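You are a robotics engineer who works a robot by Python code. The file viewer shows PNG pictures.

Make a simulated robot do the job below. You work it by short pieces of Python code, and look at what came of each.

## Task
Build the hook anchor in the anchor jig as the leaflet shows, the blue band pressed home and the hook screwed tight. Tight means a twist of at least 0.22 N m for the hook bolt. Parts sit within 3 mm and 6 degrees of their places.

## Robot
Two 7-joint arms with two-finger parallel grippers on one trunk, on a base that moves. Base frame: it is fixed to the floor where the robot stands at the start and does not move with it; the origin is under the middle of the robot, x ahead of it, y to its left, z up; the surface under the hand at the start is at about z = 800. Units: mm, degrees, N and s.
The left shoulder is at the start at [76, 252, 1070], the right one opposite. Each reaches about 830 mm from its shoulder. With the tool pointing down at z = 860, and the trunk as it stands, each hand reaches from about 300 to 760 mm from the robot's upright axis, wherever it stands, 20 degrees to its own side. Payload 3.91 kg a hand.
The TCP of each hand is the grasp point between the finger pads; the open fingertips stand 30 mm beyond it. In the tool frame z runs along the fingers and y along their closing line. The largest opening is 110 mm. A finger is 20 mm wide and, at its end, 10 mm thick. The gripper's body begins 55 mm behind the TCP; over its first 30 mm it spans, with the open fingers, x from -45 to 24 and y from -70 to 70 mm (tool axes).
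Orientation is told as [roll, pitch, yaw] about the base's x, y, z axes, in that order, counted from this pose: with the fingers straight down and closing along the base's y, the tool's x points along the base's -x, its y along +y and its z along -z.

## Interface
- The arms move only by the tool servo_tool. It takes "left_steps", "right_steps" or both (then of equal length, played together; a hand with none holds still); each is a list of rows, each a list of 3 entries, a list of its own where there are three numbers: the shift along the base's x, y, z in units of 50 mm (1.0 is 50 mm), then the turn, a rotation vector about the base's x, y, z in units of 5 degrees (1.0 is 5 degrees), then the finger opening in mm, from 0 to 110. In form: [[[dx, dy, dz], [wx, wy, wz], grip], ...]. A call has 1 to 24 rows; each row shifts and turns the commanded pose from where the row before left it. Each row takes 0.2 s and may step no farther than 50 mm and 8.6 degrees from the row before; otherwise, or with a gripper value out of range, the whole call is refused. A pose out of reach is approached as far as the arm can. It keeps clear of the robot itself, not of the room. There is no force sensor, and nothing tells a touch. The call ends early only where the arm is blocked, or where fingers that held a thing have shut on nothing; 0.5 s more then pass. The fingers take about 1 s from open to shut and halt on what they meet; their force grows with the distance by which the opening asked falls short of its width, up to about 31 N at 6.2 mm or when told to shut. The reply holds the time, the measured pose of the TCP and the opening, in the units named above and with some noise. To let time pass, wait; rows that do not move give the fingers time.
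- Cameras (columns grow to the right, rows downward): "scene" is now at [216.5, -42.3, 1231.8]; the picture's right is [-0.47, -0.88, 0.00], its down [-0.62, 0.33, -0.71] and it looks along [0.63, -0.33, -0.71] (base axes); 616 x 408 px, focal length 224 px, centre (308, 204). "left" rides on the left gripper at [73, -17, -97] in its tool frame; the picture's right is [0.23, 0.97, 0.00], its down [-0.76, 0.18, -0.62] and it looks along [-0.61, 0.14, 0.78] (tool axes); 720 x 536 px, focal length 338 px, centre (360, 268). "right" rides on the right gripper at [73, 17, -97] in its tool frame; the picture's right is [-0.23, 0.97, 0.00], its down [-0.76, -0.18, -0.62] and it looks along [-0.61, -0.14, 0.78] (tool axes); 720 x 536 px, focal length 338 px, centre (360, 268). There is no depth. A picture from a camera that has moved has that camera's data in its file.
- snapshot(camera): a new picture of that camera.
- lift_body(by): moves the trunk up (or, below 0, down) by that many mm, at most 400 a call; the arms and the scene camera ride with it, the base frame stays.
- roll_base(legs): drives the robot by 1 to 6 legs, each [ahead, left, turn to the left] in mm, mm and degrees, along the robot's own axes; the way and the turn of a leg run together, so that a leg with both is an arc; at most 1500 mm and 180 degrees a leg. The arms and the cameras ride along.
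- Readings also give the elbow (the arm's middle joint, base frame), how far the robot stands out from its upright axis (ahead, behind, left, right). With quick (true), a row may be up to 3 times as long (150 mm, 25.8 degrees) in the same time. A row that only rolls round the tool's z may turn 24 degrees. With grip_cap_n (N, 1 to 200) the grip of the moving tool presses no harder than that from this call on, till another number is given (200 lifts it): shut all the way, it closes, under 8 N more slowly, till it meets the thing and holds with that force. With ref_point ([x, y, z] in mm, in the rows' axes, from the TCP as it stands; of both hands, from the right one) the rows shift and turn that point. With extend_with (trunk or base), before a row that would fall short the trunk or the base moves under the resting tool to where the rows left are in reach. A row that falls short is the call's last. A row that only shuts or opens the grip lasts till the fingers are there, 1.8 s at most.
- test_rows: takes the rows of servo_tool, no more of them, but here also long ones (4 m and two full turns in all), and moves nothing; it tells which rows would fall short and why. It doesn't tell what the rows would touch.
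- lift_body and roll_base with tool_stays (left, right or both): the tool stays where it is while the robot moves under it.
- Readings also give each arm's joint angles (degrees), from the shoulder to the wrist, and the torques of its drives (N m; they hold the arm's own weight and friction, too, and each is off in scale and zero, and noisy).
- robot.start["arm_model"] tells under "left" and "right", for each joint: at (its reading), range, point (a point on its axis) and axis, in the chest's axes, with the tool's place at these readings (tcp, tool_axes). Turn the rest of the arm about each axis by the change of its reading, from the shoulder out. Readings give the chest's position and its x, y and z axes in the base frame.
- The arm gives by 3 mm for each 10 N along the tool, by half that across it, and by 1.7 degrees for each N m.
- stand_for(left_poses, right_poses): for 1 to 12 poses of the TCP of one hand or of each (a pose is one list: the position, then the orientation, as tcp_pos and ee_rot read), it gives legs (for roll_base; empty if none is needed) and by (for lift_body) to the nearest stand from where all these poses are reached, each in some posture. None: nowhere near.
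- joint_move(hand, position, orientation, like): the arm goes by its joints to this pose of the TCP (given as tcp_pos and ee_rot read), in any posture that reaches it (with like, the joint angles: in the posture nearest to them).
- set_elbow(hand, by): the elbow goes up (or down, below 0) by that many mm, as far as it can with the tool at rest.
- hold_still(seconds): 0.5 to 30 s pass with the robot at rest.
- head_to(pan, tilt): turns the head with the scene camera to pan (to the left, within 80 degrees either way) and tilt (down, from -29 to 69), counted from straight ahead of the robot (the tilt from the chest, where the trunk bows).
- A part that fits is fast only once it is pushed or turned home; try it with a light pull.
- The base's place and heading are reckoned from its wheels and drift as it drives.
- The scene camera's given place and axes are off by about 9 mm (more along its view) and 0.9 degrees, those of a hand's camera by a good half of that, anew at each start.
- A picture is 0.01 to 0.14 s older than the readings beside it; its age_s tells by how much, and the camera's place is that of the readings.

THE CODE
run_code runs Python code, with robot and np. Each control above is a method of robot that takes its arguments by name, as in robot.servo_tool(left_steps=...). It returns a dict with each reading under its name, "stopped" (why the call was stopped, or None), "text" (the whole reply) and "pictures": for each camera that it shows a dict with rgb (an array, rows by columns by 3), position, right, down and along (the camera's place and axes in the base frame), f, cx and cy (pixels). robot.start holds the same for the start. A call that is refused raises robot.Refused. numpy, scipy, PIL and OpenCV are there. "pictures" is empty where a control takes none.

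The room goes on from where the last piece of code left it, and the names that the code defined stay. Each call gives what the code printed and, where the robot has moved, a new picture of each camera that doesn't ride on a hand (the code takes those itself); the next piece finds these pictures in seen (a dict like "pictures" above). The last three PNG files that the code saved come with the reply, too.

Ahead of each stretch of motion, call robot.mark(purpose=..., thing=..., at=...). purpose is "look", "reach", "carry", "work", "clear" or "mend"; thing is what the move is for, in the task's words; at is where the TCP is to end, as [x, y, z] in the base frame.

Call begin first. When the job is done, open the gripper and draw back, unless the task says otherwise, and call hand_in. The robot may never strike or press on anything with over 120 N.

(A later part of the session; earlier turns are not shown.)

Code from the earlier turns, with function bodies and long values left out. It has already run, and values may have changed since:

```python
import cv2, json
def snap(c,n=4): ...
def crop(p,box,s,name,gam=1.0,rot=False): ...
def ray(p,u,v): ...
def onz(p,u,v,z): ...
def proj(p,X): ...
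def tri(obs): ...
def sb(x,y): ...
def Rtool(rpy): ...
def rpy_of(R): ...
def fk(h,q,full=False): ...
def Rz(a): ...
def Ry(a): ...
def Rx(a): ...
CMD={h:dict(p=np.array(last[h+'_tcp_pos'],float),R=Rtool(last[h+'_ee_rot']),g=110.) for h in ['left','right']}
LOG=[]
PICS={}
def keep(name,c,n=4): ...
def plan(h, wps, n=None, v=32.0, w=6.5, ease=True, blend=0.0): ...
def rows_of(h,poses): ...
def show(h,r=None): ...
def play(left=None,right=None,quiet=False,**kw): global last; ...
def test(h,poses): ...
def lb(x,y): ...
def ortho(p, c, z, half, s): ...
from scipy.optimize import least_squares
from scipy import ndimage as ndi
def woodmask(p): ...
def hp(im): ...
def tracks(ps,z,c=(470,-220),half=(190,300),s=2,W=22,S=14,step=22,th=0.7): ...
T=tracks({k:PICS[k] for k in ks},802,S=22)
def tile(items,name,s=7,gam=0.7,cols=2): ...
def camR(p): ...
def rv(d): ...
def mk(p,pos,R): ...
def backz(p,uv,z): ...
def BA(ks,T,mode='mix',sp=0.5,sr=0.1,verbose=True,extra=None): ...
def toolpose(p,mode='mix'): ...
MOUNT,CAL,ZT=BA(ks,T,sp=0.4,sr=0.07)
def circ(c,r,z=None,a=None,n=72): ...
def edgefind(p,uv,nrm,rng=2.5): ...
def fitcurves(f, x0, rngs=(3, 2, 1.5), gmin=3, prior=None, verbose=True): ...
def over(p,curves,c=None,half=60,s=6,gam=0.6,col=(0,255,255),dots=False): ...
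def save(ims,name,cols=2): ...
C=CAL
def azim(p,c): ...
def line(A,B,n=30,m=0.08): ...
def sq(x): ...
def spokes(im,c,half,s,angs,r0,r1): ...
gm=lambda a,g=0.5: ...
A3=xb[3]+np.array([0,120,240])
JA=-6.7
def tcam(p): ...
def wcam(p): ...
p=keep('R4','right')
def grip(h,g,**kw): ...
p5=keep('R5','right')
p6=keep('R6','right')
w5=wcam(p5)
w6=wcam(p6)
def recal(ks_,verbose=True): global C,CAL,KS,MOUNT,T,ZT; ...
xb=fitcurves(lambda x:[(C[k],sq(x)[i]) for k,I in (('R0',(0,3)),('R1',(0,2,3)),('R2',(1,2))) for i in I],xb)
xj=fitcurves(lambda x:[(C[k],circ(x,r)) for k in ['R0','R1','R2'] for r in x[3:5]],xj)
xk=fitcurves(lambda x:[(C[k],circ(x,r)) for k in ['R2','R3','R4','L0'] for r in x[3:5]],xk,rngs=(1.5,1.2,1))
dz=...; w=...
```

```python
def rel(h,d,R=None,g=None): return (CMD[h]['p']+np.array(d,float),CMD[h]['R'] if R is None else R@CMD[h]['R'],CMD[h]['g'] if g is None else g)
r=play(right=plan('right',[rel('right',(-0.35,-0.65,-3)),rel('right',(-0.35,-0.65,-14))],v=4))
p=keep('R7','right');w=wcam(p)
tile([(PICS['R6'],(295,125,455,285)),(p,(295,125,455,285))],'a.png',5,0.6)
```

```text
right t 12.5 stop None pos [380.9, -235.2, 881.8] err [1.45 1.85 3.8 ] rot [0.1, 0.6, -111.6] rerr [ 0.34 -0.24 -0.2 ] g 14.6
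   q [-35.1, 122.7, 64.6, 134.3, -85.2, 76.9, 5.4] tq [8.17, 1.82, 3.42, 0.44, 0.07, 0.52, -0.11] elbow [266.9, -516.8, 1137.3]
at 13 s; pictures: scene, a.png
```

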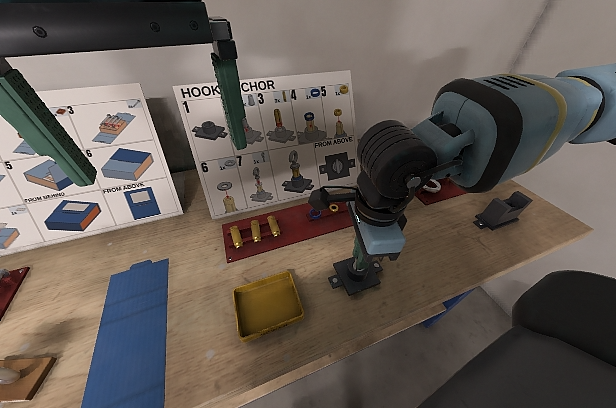

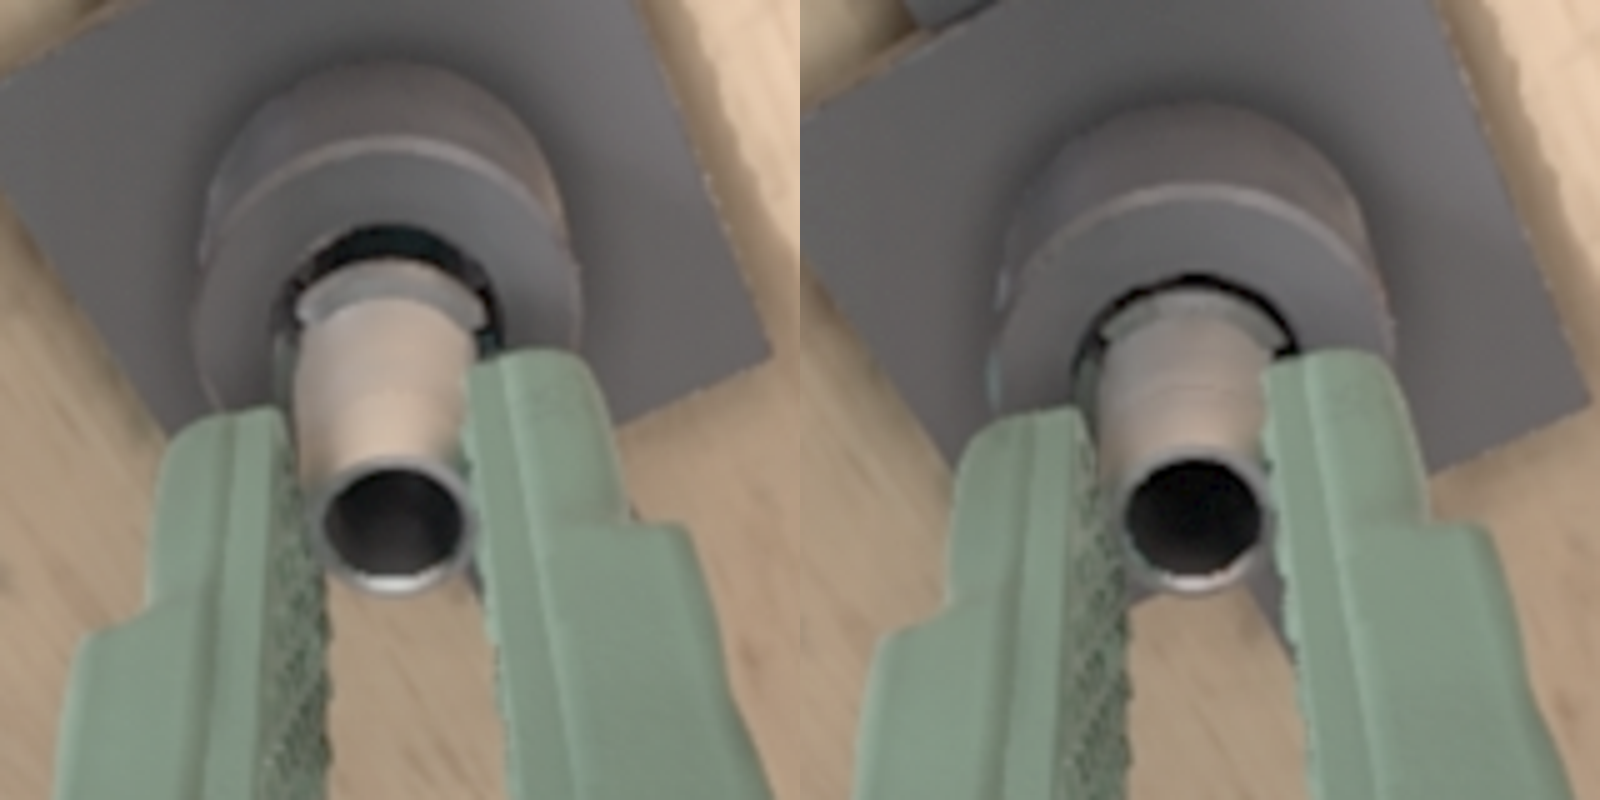

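```python
def locate(k,refs=None,verbose=True):
    # pose of one picture from the wood grain, against calibrated ones
    p=PICS[k];w=wcam(p);refs=[j for j in (refs or KS) if j!=k]
    Tk=[t for t in tracks({**{j:CAL[j] for j in refs},k:w},ZT,S=8) if k in t]
    X=[];uv=[]
    for t in Tk:
        Q=np.array([onz(CAL[j],*t[j],ZT) for j in t if j!=k]);ww=np.array([1/((CAL[j]['position']-Q[0])**2).sum() for j in t if j!=k])
        X.append(ww@Q/ww.sum());uv.append(t[k])
    X=np.array(X).reshape(-1,3);uv=np.array(uv).reshape(-1,2);m=MOUNT[p['cam']]
    def cam(x):
        tp=w['tp']+x[:3];tR=rv(x[3:])@w['tR'];q=mk(p,tp+tR@m[0],tR@m[1]);q['tp']=tp;q['tR']=tR;return q
    def res(x):
        r1=(proj(cam(x),X)-uv).ravel()/0.25;r1=np.sign(r1)*np.sqrt(2*np.log1p(r1**2/2))
        return np.r_[r1,x/np.array([.7]*3+[.1]*3)]
    s=least_squares(res,np.zeros(6));q=cam(s.x);CAL[k]=q
    if verbose: print(k,'n',len(X),'med',np.median(np.abs(proj(q,X)-uv)).round(2) if len(X) else None,'tp',q['tp'],'-cmd',q['tp']-p['cmdp'],'-read',q['tp']-p['tcp'],'rpy',rpy_of(q['tR']))
    return q
w7=locate('R7')
tile([(PICS[k],(335,160,415,255)) for k in ['R4','R5','R6','R7']],'a.png',9,0.55)
save([spokes(gm(ortho(w7,xb,z,16,22),0.45),xb,16,22,A3,12,16) for z in (831,834)],'b.png')
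s=keep('S7','scene',6);crop(s,(335,235,385,295),16,'c.png',0.6)
```

```text
R7 n 106 med 0.04 tp [ 380.09 -235.35  882.37] -cmd [0.64 1.7  4.37] -read [-0.81 -0.15  0.57] rpy [   0.15    0.59 -111.61]
at 13 s; pictures: a.png, b.png, c.png
```

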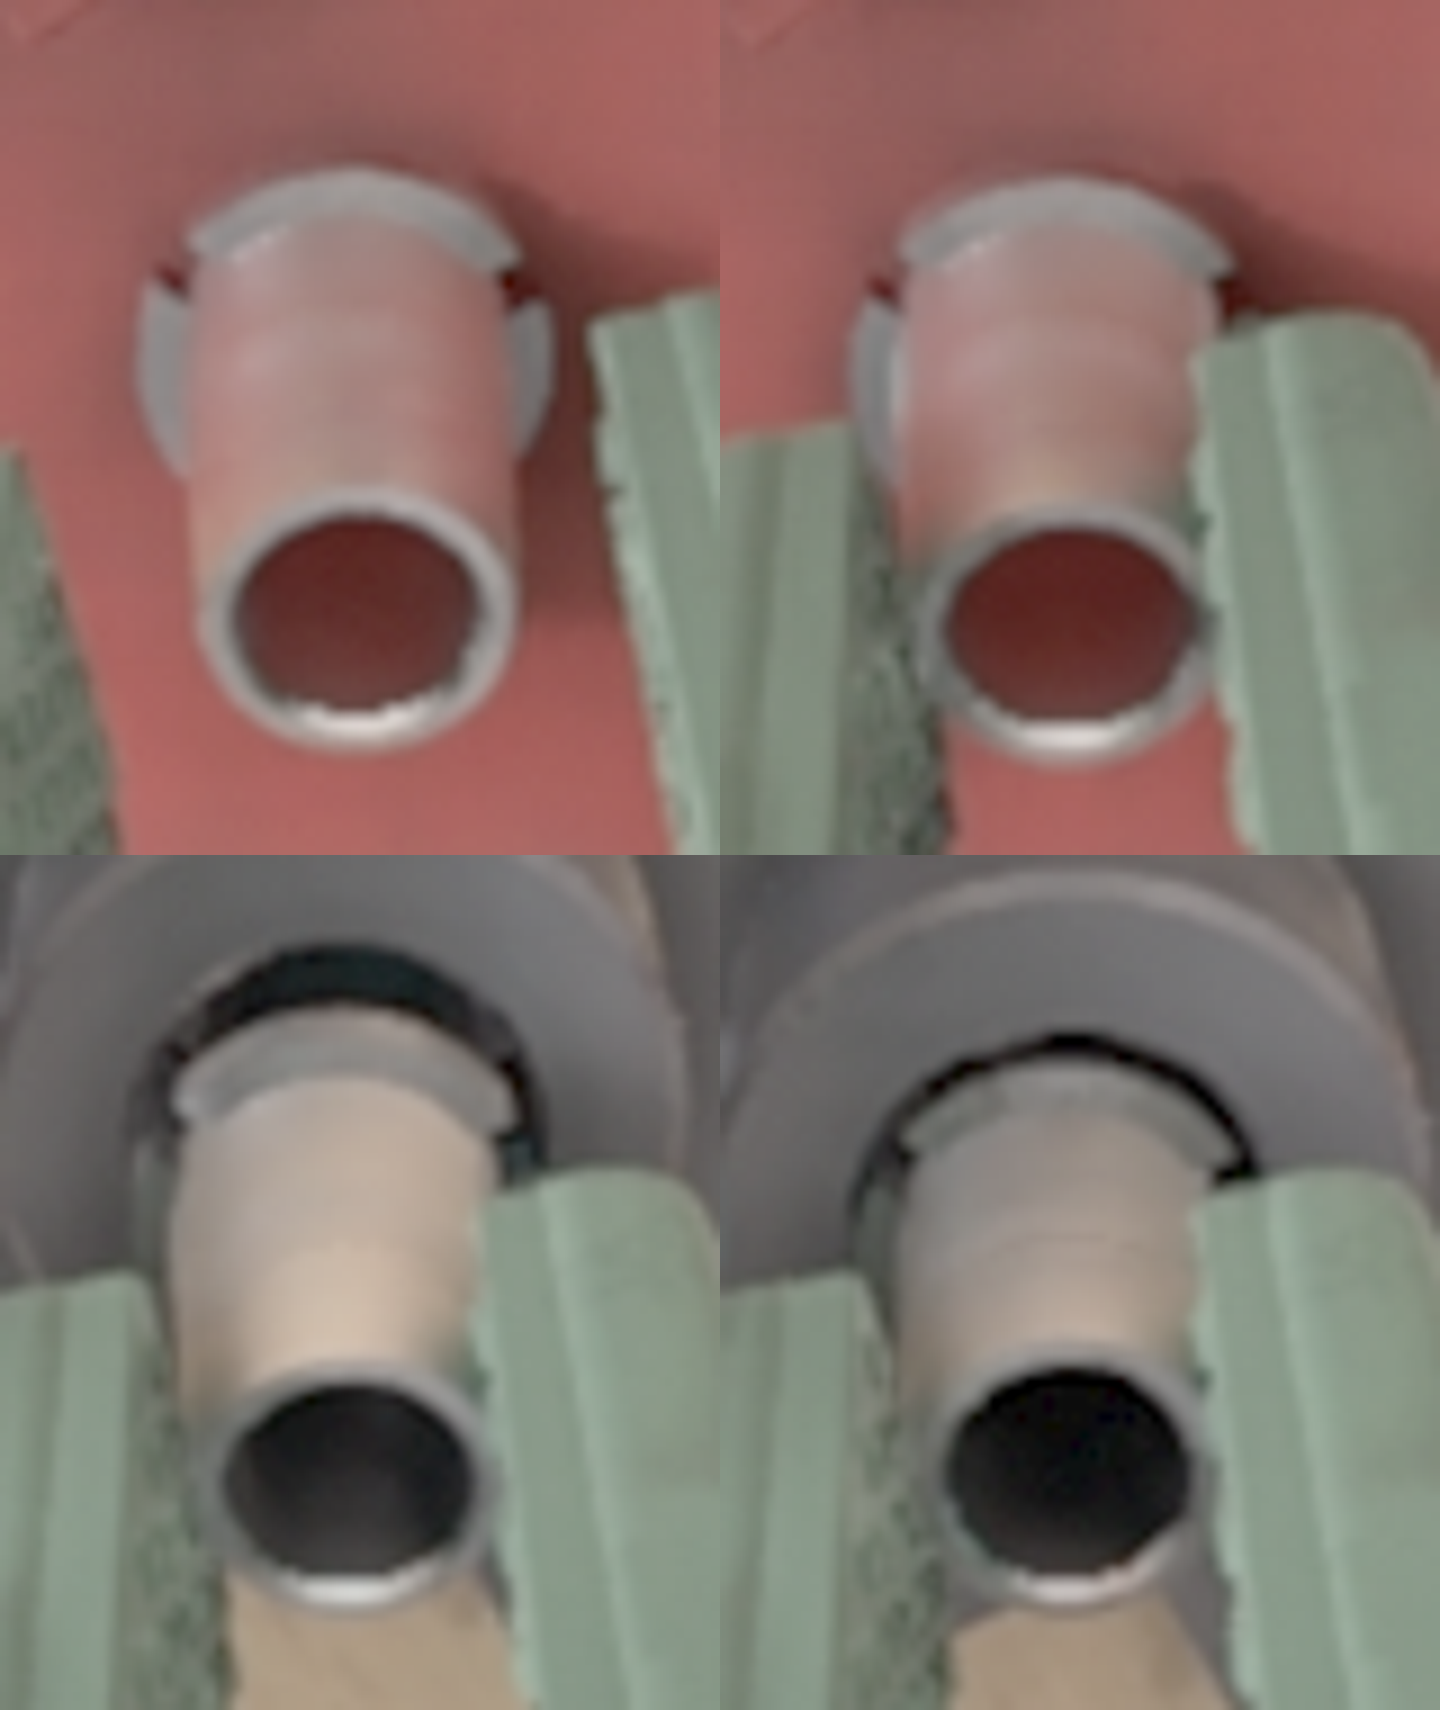

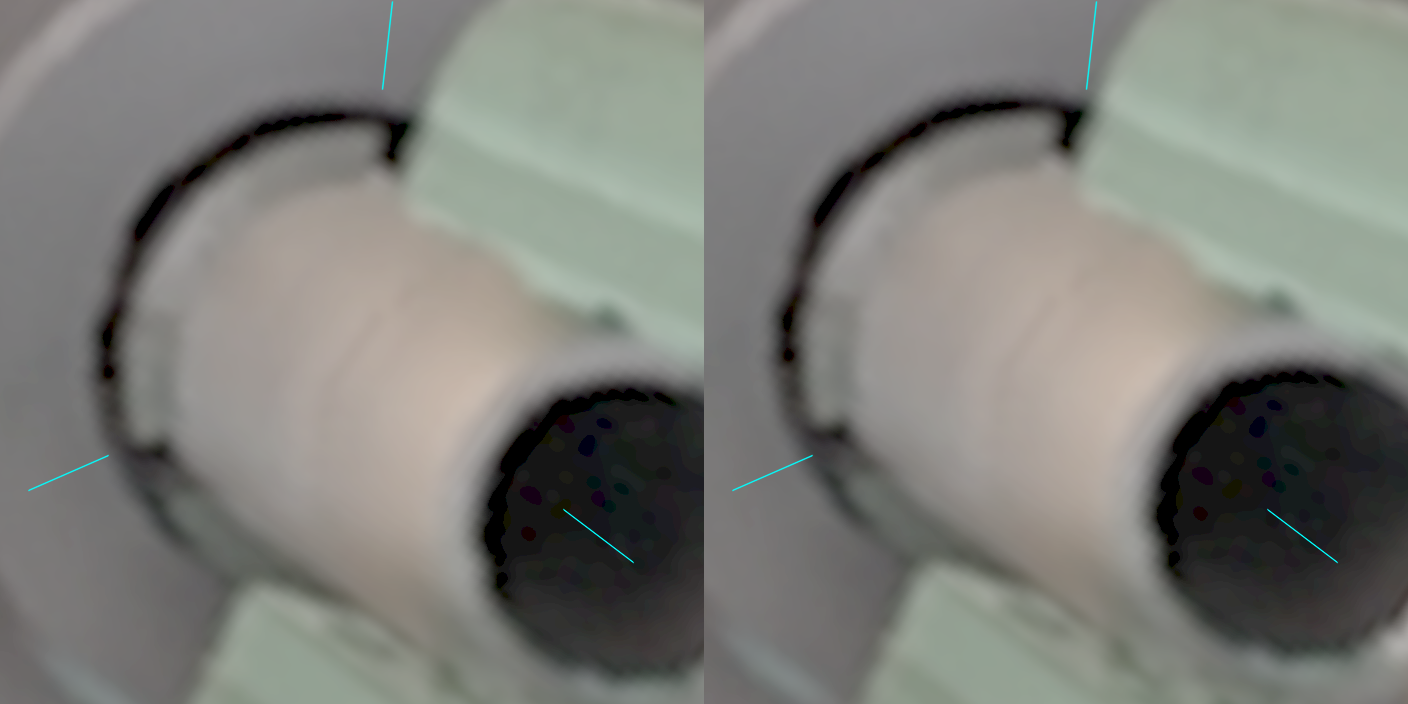

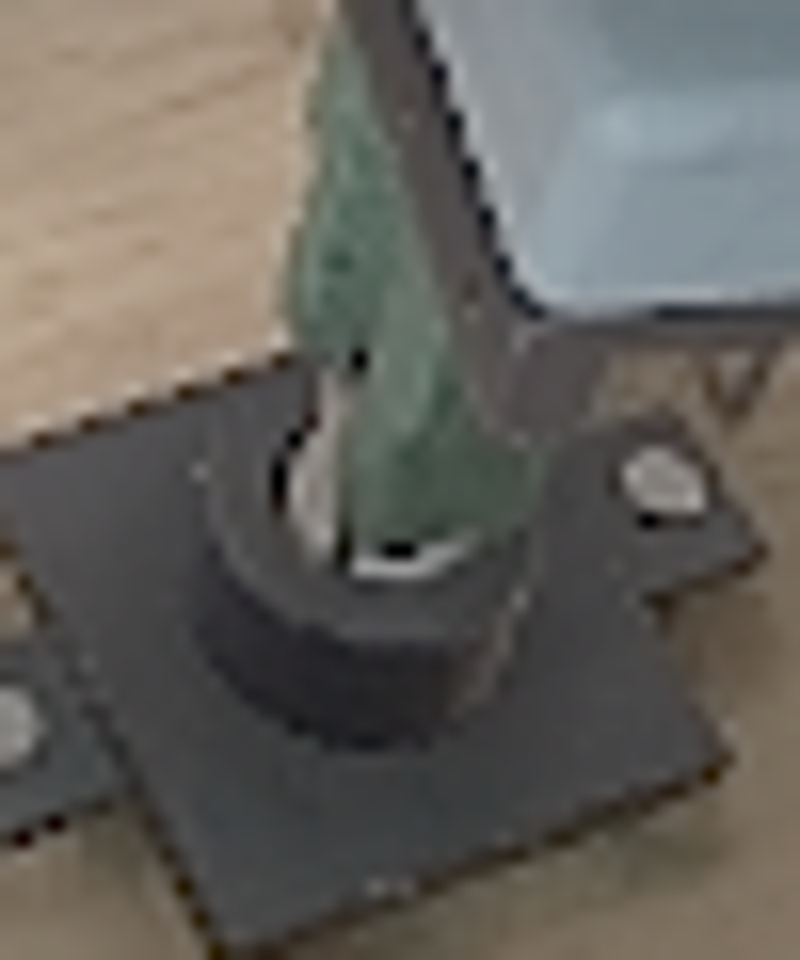

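```python
robot.mark(purpose='mend',thing='cone nut',at=[380,-236,880])
foot=np.array([-2.5,0.15,53.8]);Rb=CMD['right']['R'].copy();bias=np.array([0.45,0.45,0.35])
def conepose(F,a,g=0):
    R=Rb@Ry(a);return (np.array(F)-bias-R@foot,R,g)
print((Rb@Ry(6.7))@(Ry(-6.7)@[0,0,1]))
F=np.array([380.15+0.2,-236.25+0.25,828.4])
print(conepose(F,0)[0],conepose(F,3)[0])
r=play(right=[conepose(F-[0.6,1.4,1.0],0),conepose(F,0),conepose(F-[0,0,0.5],1.5),conepose(F-[0,0,1.2],3.5)])
p=keep('R8','right');w=locate('R8');print('foot',w['tp']+w['tR']@foot)
tile([(PICS[k],(335,160,415,255)) for k in ['R7','R8']],'a.png',9,0.55)
save([spokes(gm(ortho(w,xb,z,16,22),0.45),xb,16,22,A3,12,16) for z in (831,)],'b.png',1)
```

```text
[ 0.  0. -1.]
[ 380.6  -234.24  881.86] [ 379.58 -236.87  881.91]
right t 13.8 stop None pos [380.2, -238.3, 882.8] err [ 0.8 -1.   2.1] rot [-0.1, 3.9, -111.7] rerr [ 0.22  0.02 -0.29] g 14.6
   q [-35.1, 119.9, 64.6, 135.2, -85.8, 74.7, 3.9] tq [10.66, 3.03, 6.42, -0.34, 0.03, 0.01, -0.14] elbow [254.4, -529.4, 1129.2]
R8 n 102 med 0.07 tp [ 379.57 -237.2   882.1 ] -cmd [0.16 0.1  1.4 ] -read [-0.63  1.1  -0.7 ] rpy [   0.32    3.5  -111.62]
foot [ 380.28 -236.64  828.24]
at 14 s; pictures: scene, a.png, b.png
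```

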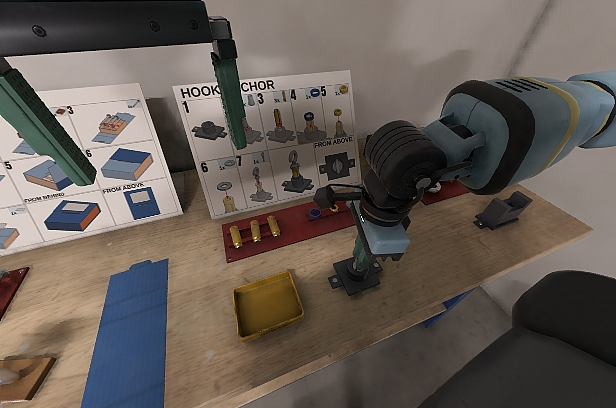

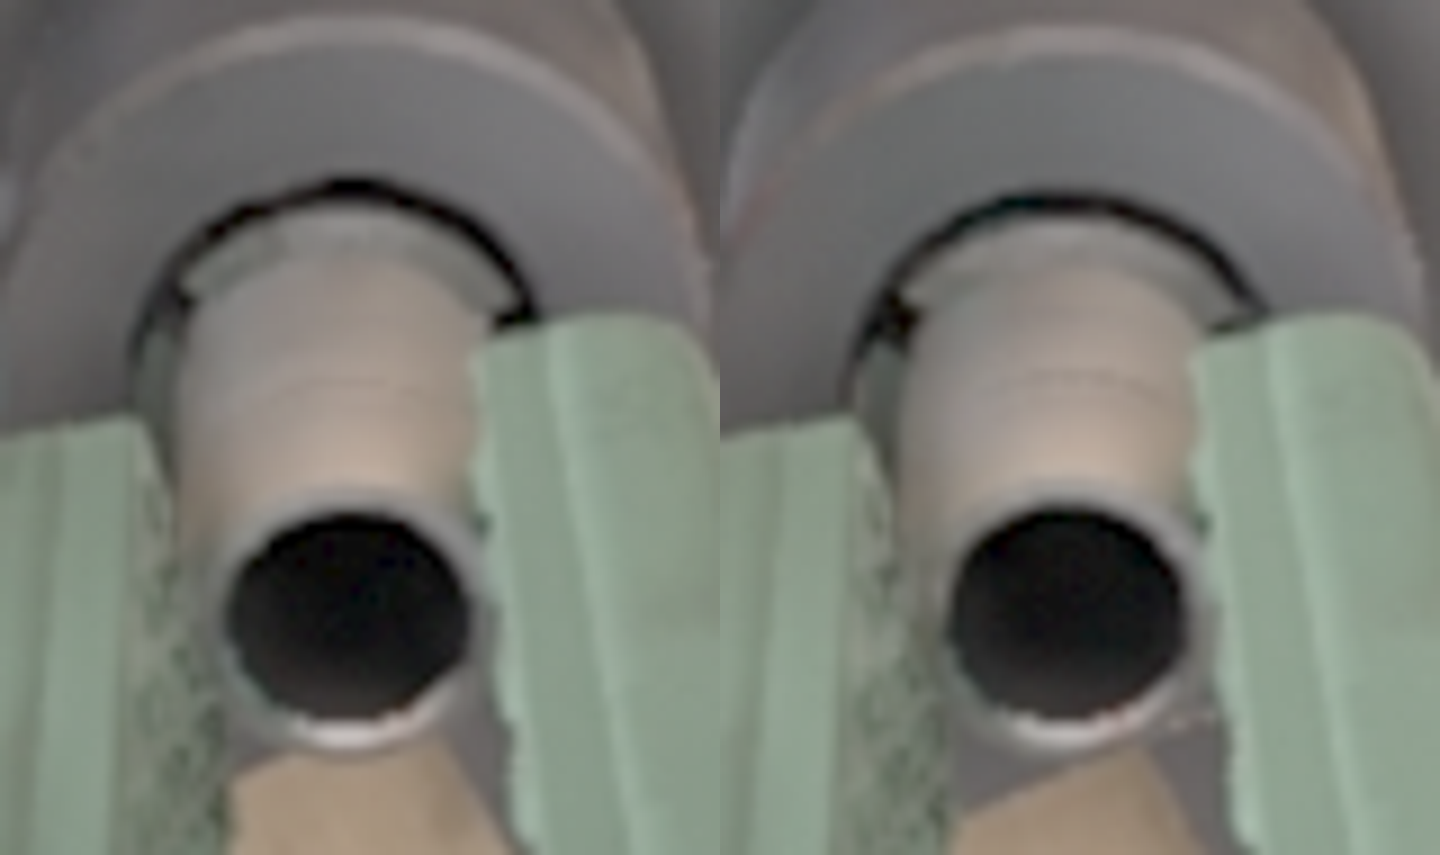

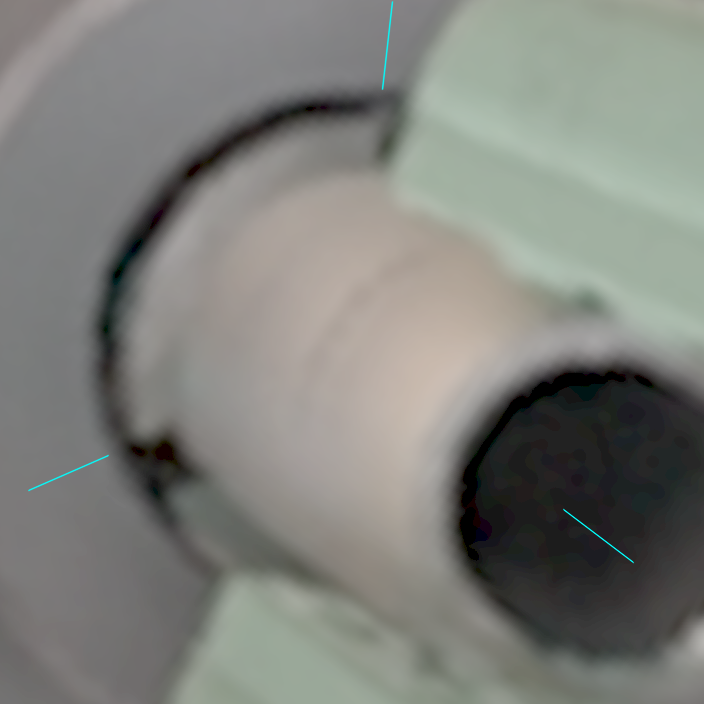

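```python
u_=Rz(JA)@np.array([1.,0,0]);v_=Rz(JA)@np.array([0,1.,0]);J3=np.array([xb[0],xb[1],0.])
def JP(a,b,z): return J3+u_*a+v_*b+np.array([0,0,z])
a0=(np.array([471.36,-445.8,0])-J3)@u_;print(a0)
xm=fitcurves(lambda x:[(C['R3'],line(JP(x[0],90,x[1]),JP(x[0],170,x[1]))),(C['R4'],line(JP(x[0],100,x[1]),JP(x[0],170,x[1]))),(C['R1'],line(JP(x[0],80,ZT),JP(x[0],200,ZT))),(C['L0'],line(JP(x[0],80,ZT),JP(x[0],200,ZT))),(C['R2'],line(JP(x[0],40,ZT),JP(x[0],100,ZT)))],[a0,804]);print(ZT)
def ribs(z,r0=9.3):
    out=[]
    for a in A3:
        out.append(np.array([J3+Rz(a)@np.array([r,t,z]) for r,t in ((11.3,-.7),(r0,-.7),(r0,.7),(11.3,.7))]))
    return out
def enh(p,c,half,s,lo=None,hi=None):
    u,v=proj(p,c).astype(int);a=p['rgb'][max(v-half,0):v+half,u-half:u+half].astype(float)
    lo=np.percentile(a,0.5) if lo is None else lo;hi=np.percentile(a,99) if hi is None else hi
    return dict(p,rgb=np.clip((p['rgb']-lo)/(hi-lo)*255,0,255))
c_=JP(0,0,828)
save([over(enh(C[k],c_,32,8),cv,c=c_,half=32,s=8,gam=0.8) for cv in ([],ribs(829)+[circ(J3,12,830.8)]) for k in ['R1','R2','R6']],'a.png',3)
```

```text
115.01881256833995
fit [115.54 805.29] med 0.1 n 150
799.2275891841631
at 14 s; pictures: a.png
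```

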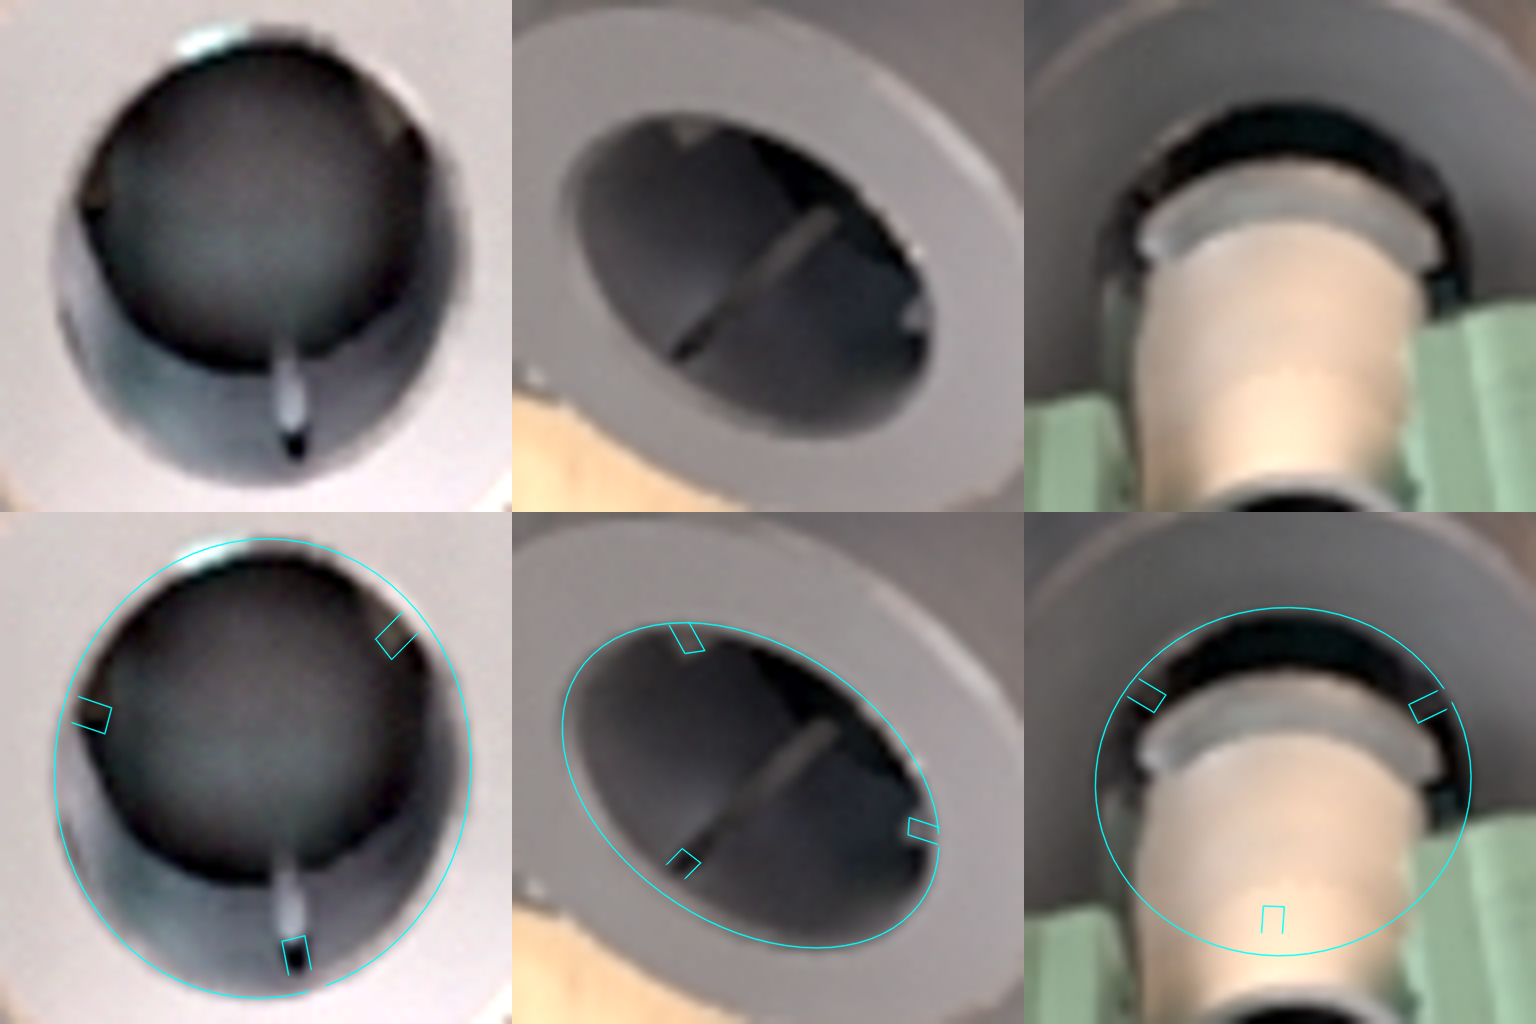

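```python
foot=np.array([-3.3,-0.05,52.8]);print('now',w['tp']+w['tR']@foot)
bias=np.array([0.3,0.2,0.35])
def conepose(F,a,yaw=0,g=0):
    R=Rz(yaw)@Rb@Ry(a);return (np.array(F)-bias-R@foot,R,g)
F=np.array([380.15+0.35,-236.25+0.45,829.6])
r=play(right=[conepose(F,5),conepose(F,6.5,2.5),conepose(F-[0,0,.7],7,2.5),conepose(F-[0,0,1.3],7,-1.5),conepose(F-[0.15,0.2,2.5],7.5,0.5)])
p=keep('R9','right');w=locate('R9');print('foot',w['tp']+w['tR']@foot)
tile([(PICS[k],(335,160,415,255)) for k in ['R8','R9']],'a.png',9,0.55)
save([spokes(gm(ortho(w,xb,z,16,22),0.45),xb,16,22,A3,12,16) for z in (831,)],'b.png',1)
```

```text
now [ 379.77 -237.36  829.19]
right t 15.2 stop None pos [378.5, -239.1, 878.4] err [-0.24  0.67 -1.12] rot [0.0, 8.0, -111.1] rerr [ 0.28 -0.11 -0.2 ] g 14.6
   q [-36.1, 116.1, 65.3, 136.5, -87.1, 71.8, 1.4] tq [11.17, 3.22, 6.28, -0.22, -0.17, 0.2, 0.01] elbow [238.0, -538.9, 1119.7]
R9 n 96 med 0.06 tp [ 378.9  -239.15  881.24] -cmd [0.16 0.62 1.73] -read [ 0.4  -0.05  2.84] rpy [   0.12    8.1  -111.14]
foot [ 380.46 -235.29  828.51]
at 15 s; pictures: scene, a.png, b.png
```

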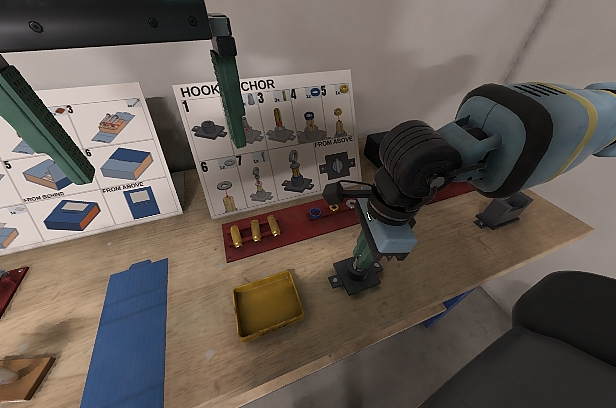

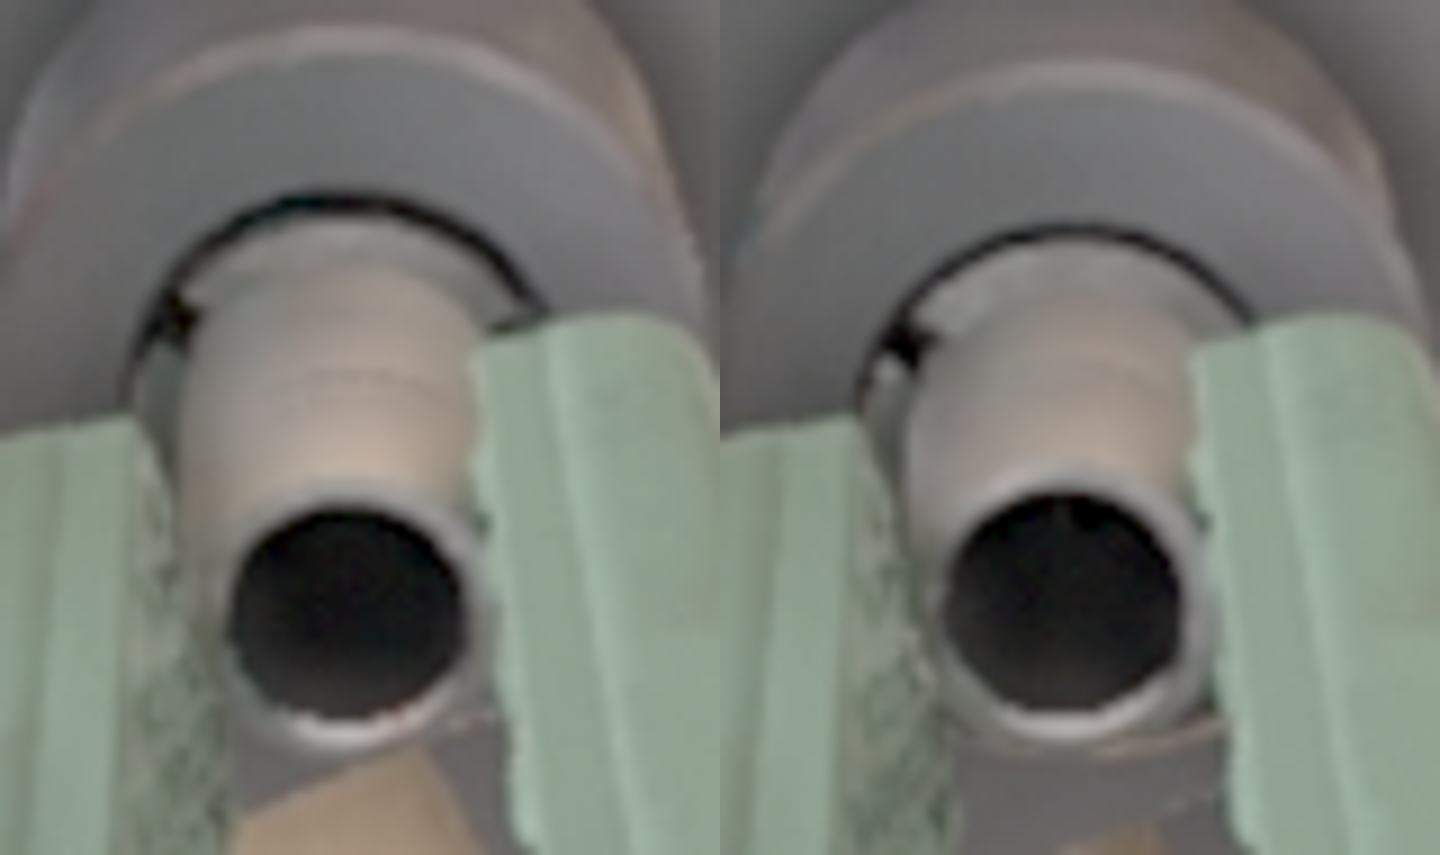

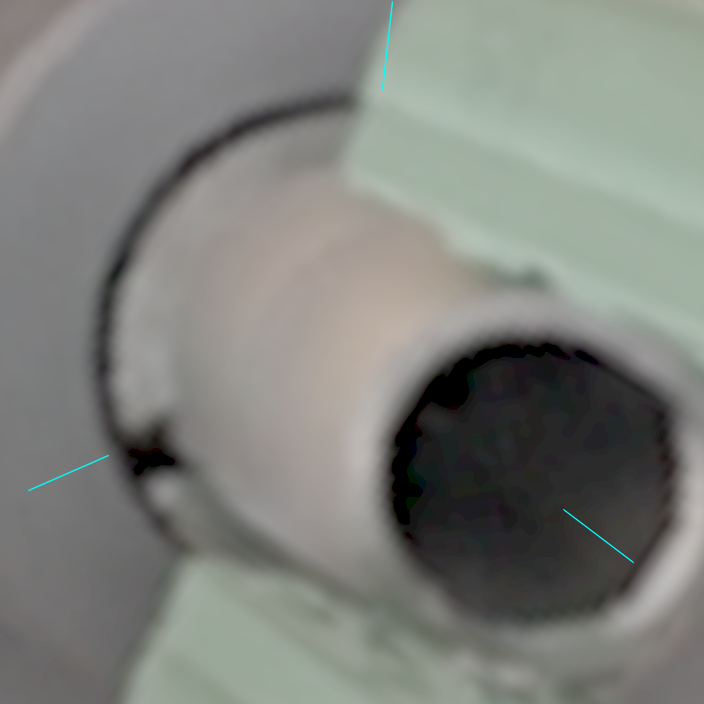

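```python
for l,c in LOG[-5:]: print(l['t'],l['chest position'],l['chest axes'][0],l['left_tcp_pos'],l['trunk travel left (down, up)'],fk('right',l['right_joint angles'])[0]-c['right']['p'])
r=play(right=[rel('right',(-0.2,-0.7,0)),rel('right',(-0.2,-0.7,-1.2)),rel('right',(-0.2,-0.7,-2.5))])
p=keep('R10','right');w=locate('R10');print('foot',w['tp']+w['tR']@foot,'pivot',w['tp']+w['tR']@[0.3,0,28])
tile([(PICS[k],(335,160,415,255)) for k in ['R9','R10']],'a.png',9,0.55)
```

```text
8.7 [59.2, 1.1, 1080.1] [0.8497, 0.0, -0.5273] [432.3, -13.1, 1135.6] [-333.0, 181.0] [-0.48  0.57  1.17]
11.1 [59.4, 1.1, 1079.8] [0.8494, 0.0, -0.5277] [432.4, -13.1, 1135.5] [-333.0, 181.0] [-0.25  1.28  1.11]
12.5 [59.0, 1.7, 1079.8] [0.8496, -0.0002, -0.5274] [432.5, -13.5, 1135.5] [-333.0, 181.0] [1.04 1.83 5.61]
13.8 [59.4, 1.4, 1079.8] [0.8494, -0.0001, -0.5277] [432.8, -13.8, 1135.5] [-333.0, 181.0] [0.5  0.11 2.98]
15.2 [60.1, -0.2, 1076.7] [0.8485, 0.0, -0.5292] [432.9, -13.9, 1135.5] [-333.0, 181.0] [0.04 1.05 2.94]
right t 16.0 stop None pos [379.3, -238.8, 876.8] err [ 0.76  1.67 -0.22] rot [0.0, 8.0, -111.2] rerr [ 0.28 -0.11 -0.3 ] g 14.6
   q [-36.3, 116.0, 65.0, 136.6, -87.6, 71.6, 1.5] tq [11.08, 2.57, 6.56, 0.24, -0.02, 0.17, 0.01] elbow [238.0, -538.9, 1119.7]
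R10 n 99 med 0.05 tp [ 378.58 -239.89  877.13] -cmd [0.04 0.58 0.11] -read [-0.72 -1.09  0.33] rpy [   0.07    8.03 -111.15]
foot [ 380.08 -236.07  824.38] pivot [ 380.13 -235.98  849.44]
at 16 s; pictures: scene, a.png
```

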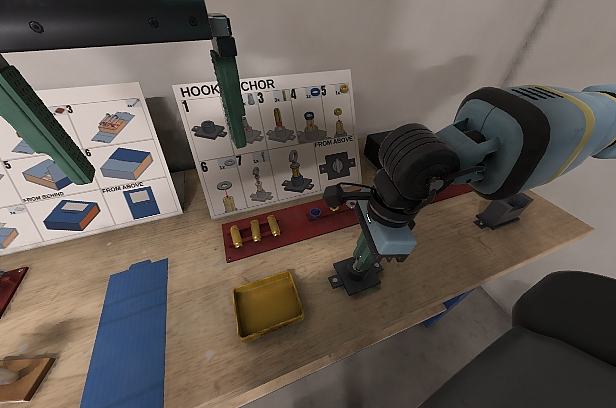

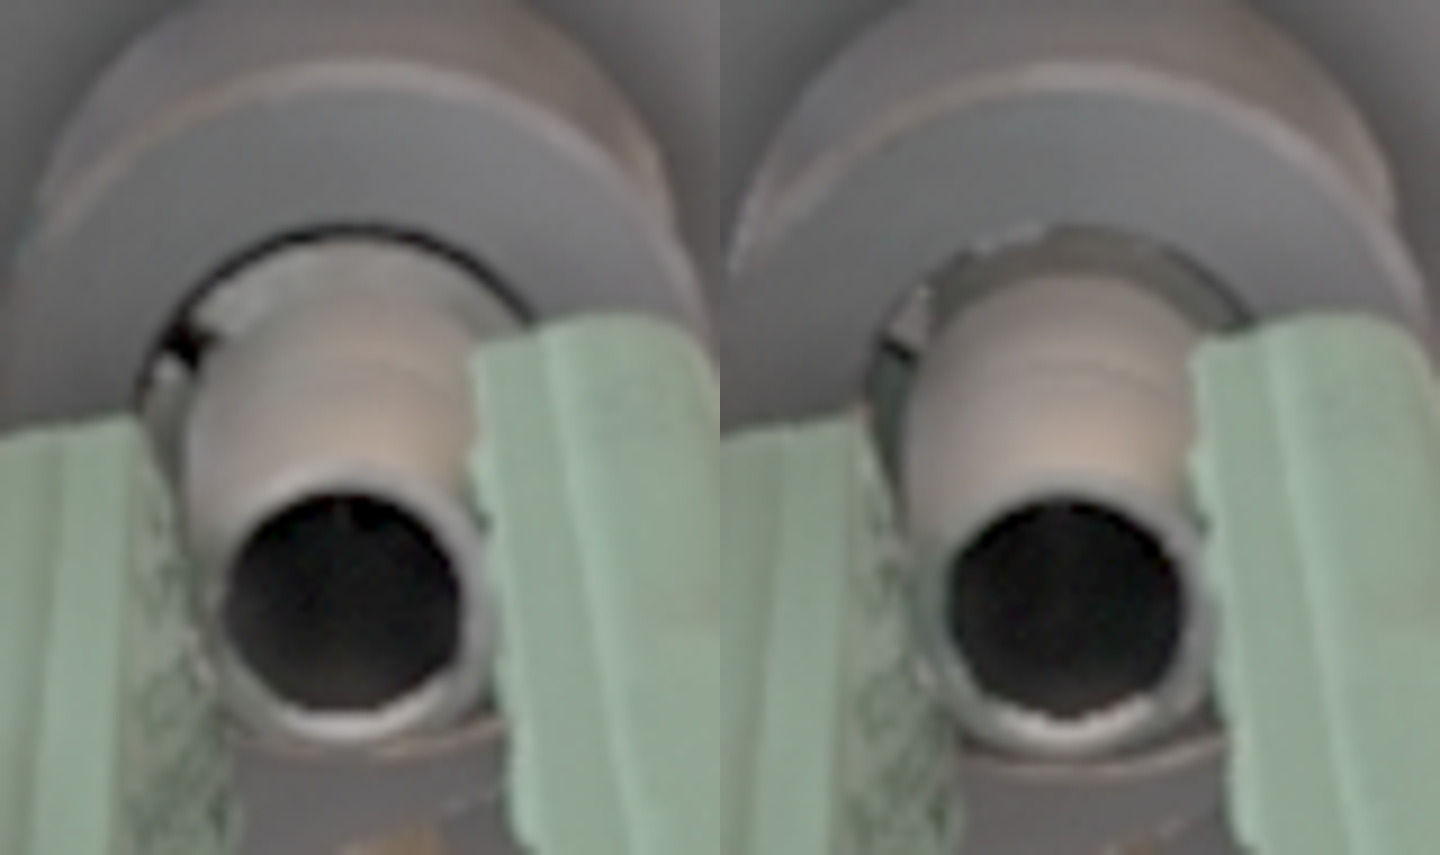

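```python
robot.mark(purpose='carry',thing='cone nut',at=[378.5,-240.5,862.6])
r=play(right=plan('right',[rel('right',(0,-0.1,-14.4))],v=4))
p=keep('R11','right');w=locate('R11');print('foot',w['tp']+w['tR']@foot)
if w['tp'][2]-CMD['right']['p'][2]<1.3:
    robot.mark(purpose='clear',thing='cone nut',at=[378.5,-240.5,880])
    r=grip('right',32)
    p=keep('R12','right');w=locate('R12')
    a=fitcurves(lambda x:[(w,circ(xb,r,x[0])) for r in x[1:3]],[837.5,5.7,7.3],rngs=(2,1.2,1))
    save([over(w,[circ(xb,5.7,837.2),circ(xb,12,831.2)],half=50,s=8,dots=True)],'a.png',1)
```

```text
right t 17.3 stop None pos [379.3, -240.3, 864.1] err [0.76 0.27 1.48] rot [0.1, 7.7, -111.2] rerr [-0.04 -0.09 -0.31] g 14.6
   q [-37.7, 116.4, 63.6, 136.4, -89.9, 70.2, 2.0] tq [11.2, 3.41, 6.3, 0.19, 0.01, -0.09, -0.04] elbow [240.1, -539.2, 1114.2]
R11 n 88 med 0.05 tp [ 378.44 -240.31  863.43] -cmd [-0.1   0.27  0.81] -read [-0.86 -0.01 -0.67] rpy [   0.05    7.89 -111.17]
foot [ 379.88 -236.6   810.68]
right t 18.0 stop None pos [379.4, -240.5, 863.4] err [0.86 0.07 0.78] rot [0.2, 7.7, -111.2] rerr [-0.07 -0.18 -0.33] g 32.2
   q [-37.7, 116.5, 63.6, 136.3, -90.0, 70.3, 2.0] tq [10.07, 3.49, 6.08, 1.45, 0.42, -0.36, -0.06] elbow [240.1, -539.2, 1114.2]
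R12 n 80 med 0.05 tp [ 379.83 -240.77  862.98] -cmd [ 1.29 -0.2   0.36] -read [ 0.43 -0.27 -0.42] rpy [   0.23    7.81 -111.15]
fit [837.39   5.6    7.73] med 0.22 n 126
at 18 s; pictures: scene, a.png
```

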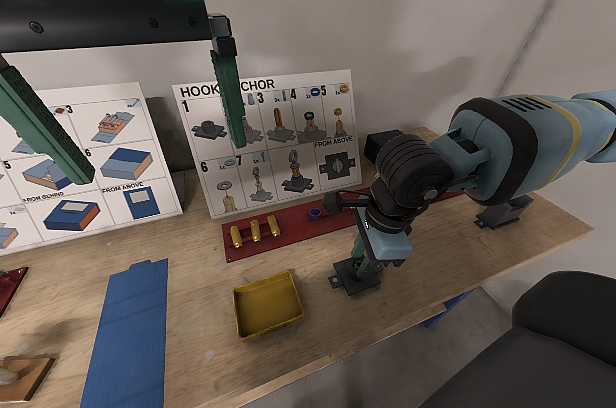

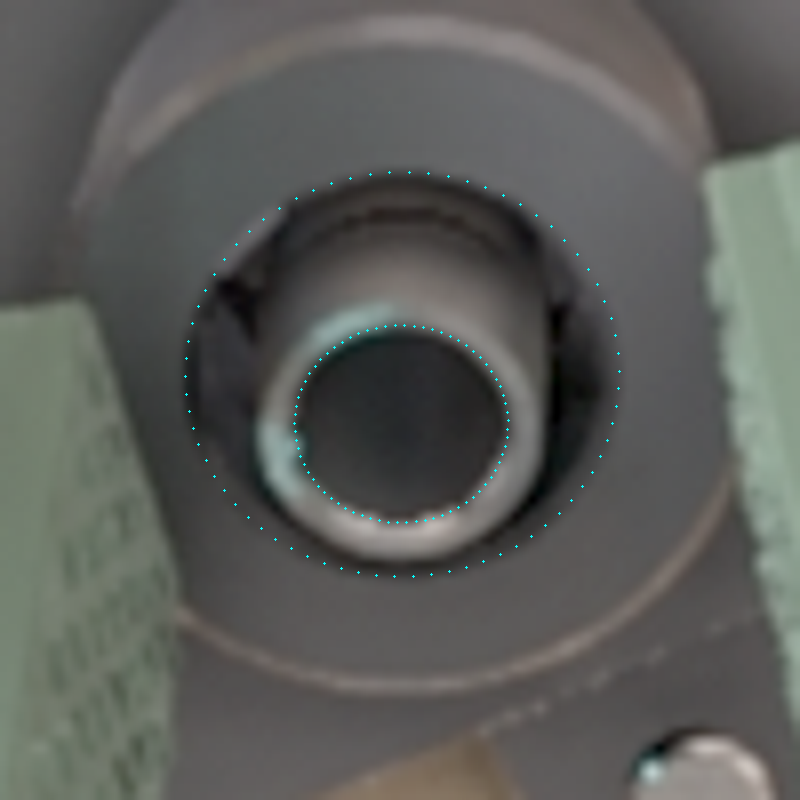

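```python
from scipy.spatial import ConvexHull
def ycontour(p,c,rad=90):
    a=p['rgb'].astype(np.float32);hsv=cv2.cvtColor(p['rgb'],cv2.COLOR_RGB2HSV).astype(int)
    m=((hsv[...,0]>=12)&(hsv[...,0]<=32)&(hsv[...,1]>100)&(hsv[...,2]>50))|(hsv[...,2]>250)&(hsv[...,0]>=22)&(hsv[...,0]<=34)
    m=ndi.binary_fill_holes(ndi.binary_closing(m,iterations=2));lab,n=ndi.label(m);u,v=proj(p,c).astype(int)
    if lab[v,u]==0: return np.zeros((0,2))
    m=(lab==lab[v,u]).astype(np.uint8);ct=max(cv2.findContours(m,cv2.RETR_EXTERNAL,cv2.CHAIN_APPROX_NONE)[0],key=len)[:,0].astype(float)+0.5
    ct=ndi.gaussian_filter1d(ct,1.2,axis=0,mode='wrap');t=np.roll(ct,-1,0)-np.roll(ct,1,0);t/=np.linalg.norm(t,axis=1)[:,None]+1e-9;n=np.stack([-t[:,1],t[:,0]],1)
    if ((ct-ct.mean(0))*n).sum()<0: n=-n
    e,g,ok=edgefind(p,ct+0.4*n,n,1.8)
    o=np.clip((e+3*n).astype(int),0,[719,535]);oc=a[o[:,1],o[:,0]]
    red=(oc[:,0]>1.5*oc[:,1])
    ok&=(e[:,0]>4)&(e[:,0]<715)&(e[:,1]>4)
    return e[ok],red[ok]
def seg_pieces(sh):
    Ro,Rn,L,Ln,gap,Ri=sh;pcs=[]
    def ring(r,s,f):
        h=np.radians(60)-np.arcsin(gap/2/r);a=f*h
        return np.stack([r*np.cos(a),r*np.sin(a),np.full(len(a),s)],1)
    for f0 in (-1,-.66,-.33,0,.34):
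        f=np.linspace(f0,f0+.66,5)
        pcs.append(np.vstack([ring(Ro-.4,0,f),ring(Ro,.5,f),ring(Ro,L-Ln-1.2,f),ring(Rn,L-Ln,f),ring(Ri,L-Ln,f),ring(Ri,28,f),ring(8.9,0,f)]))
        pcs.append(np.vstack([ring(Rn,L-Ln-5,f),ring(Rn,L-.8,f),ring(Rn-.8,L,f),ring(Ri,L,f),ring(Ri,L-Ln-5,f)]))
    return pcs
def sdist(p,pcs,pts):
    D=[]
    for X in pcs:
        h=ConvexHull(proj(p,X)).equations;D.append((pts@h[:,:2].T+h[:,2]).max(1))
    return np.min(D,0)
def segR(yaw,pitch=0,roll=0): return Rz(yaw)@Ry(pitch)@Rx(roll)@Ry(-90)   # columns: e (convex), t, s (length)
def seg_world(x,sh):
    R=segR(*x[3:6]);return [(X-[0,0,30])@R.T+x[:3] for X in seg_pieces(sh)]
init={'A':[558,-130,812,-6,0,0],'B':[562,-88,812,-10.5,0,0],'C':[565,-45,812,-1.5,0,0]}
views={'A':['R1','R2','R3','R4','L0'],'B':['R1','L0','R2','R3'],'C':['R1','L0','R0']}
seeds={('B','R2'):(588,-98,819),('B','R3'):(541,-88,821),('C','R0'):(543,-45,821),('C','R1'):(580,-48,821),('A','R4'):(545,-130,821)}
CT={}
for n in 'ABC':
    for k in views[n]:
        o=ycontour(C[k],seeds.get((n,k),np.array(init[n][:3])+[0,0,9]))
        if len(o): CT[n,k]=o[0][o[1]];print(n,k,len(CT[n,k]),end='; ')
def res(x):
    sh=x[18:];W={n:seg_world(x[6*i:6*i+6],sh) for i,n in enumerate('ABC')}
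    return np.r_[np.concatenate([sdist(C[k],W[n],CT[n,k]) for n,k in CT]),x[[4,5,10,11,16,17]]*0.3,(x[[8,14]]-x[2])*3,(sh[5]-6.5)*1]
x0=np.r_[init['A'],init['B'],init['C'],11,9,60,7,2,6.5]
s=least_squares(res,x0,loss='soft_l1',f_scale=0.4,max_nfev=40);XS=s.x;print();print(XS.reshape(4,6),np.median(np.abs(s.fun)))
def silh(p,pcs,c,half=60,s=5,gam=0.8,col=(0,255,255)):
    im=over(p,[],c=c,half=half,s=s,gam=gam);u,v=proj(p,c).astype(int);m=np.zeros(im.shape[:2],np.uint8)
    for X in pcs:
        q=(proj(p,X)-[u-half,v-half])*s-0.5;cv2.fillConvexPoly(m,np.round(q[ConvexHull(q).vertices]*16).astype(np.int32),1,8,4)
    cv2.drawContours(im,cv2.findContours(m,cv2.RETR_EXTERNAL,cv2.CHAIN_APPROX_NONE)[0],-1,col,1);return im
W=sum([seg_world(XS[6*i:6*i+6],XS[18:]) for i in range(3)],[])
save([silh(C[k],W,c,half=80) for k,c in [('R2',(558,-125,820)),('R3',(555,-132,820)),('R1',(558,-95,820)),('L0',(558,-90,820))]],'a.png')
```

```text
A R1 128; A R2 284; A R3 299; A R4 346; A L0 111; B R1 136; B L0 105; B R2 69; B R3 122; C R1 83; C L0 106; C R0 47; code23:19: RuntimeWarning: invalid value encountered in arcsin
  h=np.radians(60)-np.arcsin(gap/2/r);a=f*h
Traceback (most recent call last):
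  File "code23", line 46, in <module>
    s=least_squares(res,x0,loss='soft_l1',f_scale=0.4,max_nfev=40);XS=s.x;print();print(XS.reshape(4,6),np.median(np.abs(s.fun)))
  File "code23", line 44, in res
    return np.r_[np.concatenate([sdist(C[k],W[n],CT[n,k]) for n,k in CT]),x[[4,5,10,11,16,17]]*0.3,(x[[8,14]]-x[2])*3,(sh[5]-6.5)*1]
                                 ~~~~~^^^^^^^^^^^^^^^^^^^
  File "code23", line 29, in sdist
    h=ConvexHull(proj(p,X)).equations;D.append((pts@h[:,:2].T+h[:,2]).max(1))
      ~~~~~~~~~~^^^^^^^^^^^
ValueError: Points cannot contain NaN
at 18 s; pictures: none, as the robot has not moved
```

```python
s=least_squares(lambda d:res(x0+d),np.zeros(24),loss='soft_l1',f_scale=0.4,max_nfev=40);XS=x0+s.x;print(XS.reshape(4,6),np.median(np.abs(s.fun)))
def silh(p,pcs,c,half=60,s=5,gam=0.8,col=(0,255,255)):
    im=over(p,[],c=c,half=half,s=s,gam=gam);u,v=proj(p,c).astype(int);m=np.zeros(im.shape[:2],np.uint8)
    for X in pcs:
        q=(proj(p,X)-[u-half,v-half])*s-0.5;cv2.fillConvexPoly(m,np.round(q[ConvexHull(q).vertices]*16).astype(np.int32),1,8,4)
    cv2.drawContours(im,cv2.findContours(m,cv2.RETR_EXTERNAL,cv2.CHAIN_APPROX_NONE)[0],-1,col,1);return im
W=sum([seg_world(XS[6*i:6*i+6],XS[18:]) for i in range(3)],[])
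save([silh(C[k],W,c,half=80) for k,c in [('R2',(558,-125,820)),('R3',(555,-132,820)),('R1',(558,-95,820)),('L0',(558,-90,820))]],'a.png')
crop(PICS['R4'],(220,0,480,200),5,'b.png',0.9)
crop(PICS['L0'],(170,210,340,330),8,'c.png',1,True)
```

```text
[[ 562.11 -131.13  810.74   -6.65    2.24    2.15]
 [ 566.65  -89.3   810.79  -10.95    1.76    0.86]
 [ 570.05  -45.49  810.7    -2.36    1.78    0.85]
 [  10.99    8.89   62.19    7.39    1.26    7.23]] 0.22894839343595663
at 18 s; pictures: a.png, b.png, c.png
```

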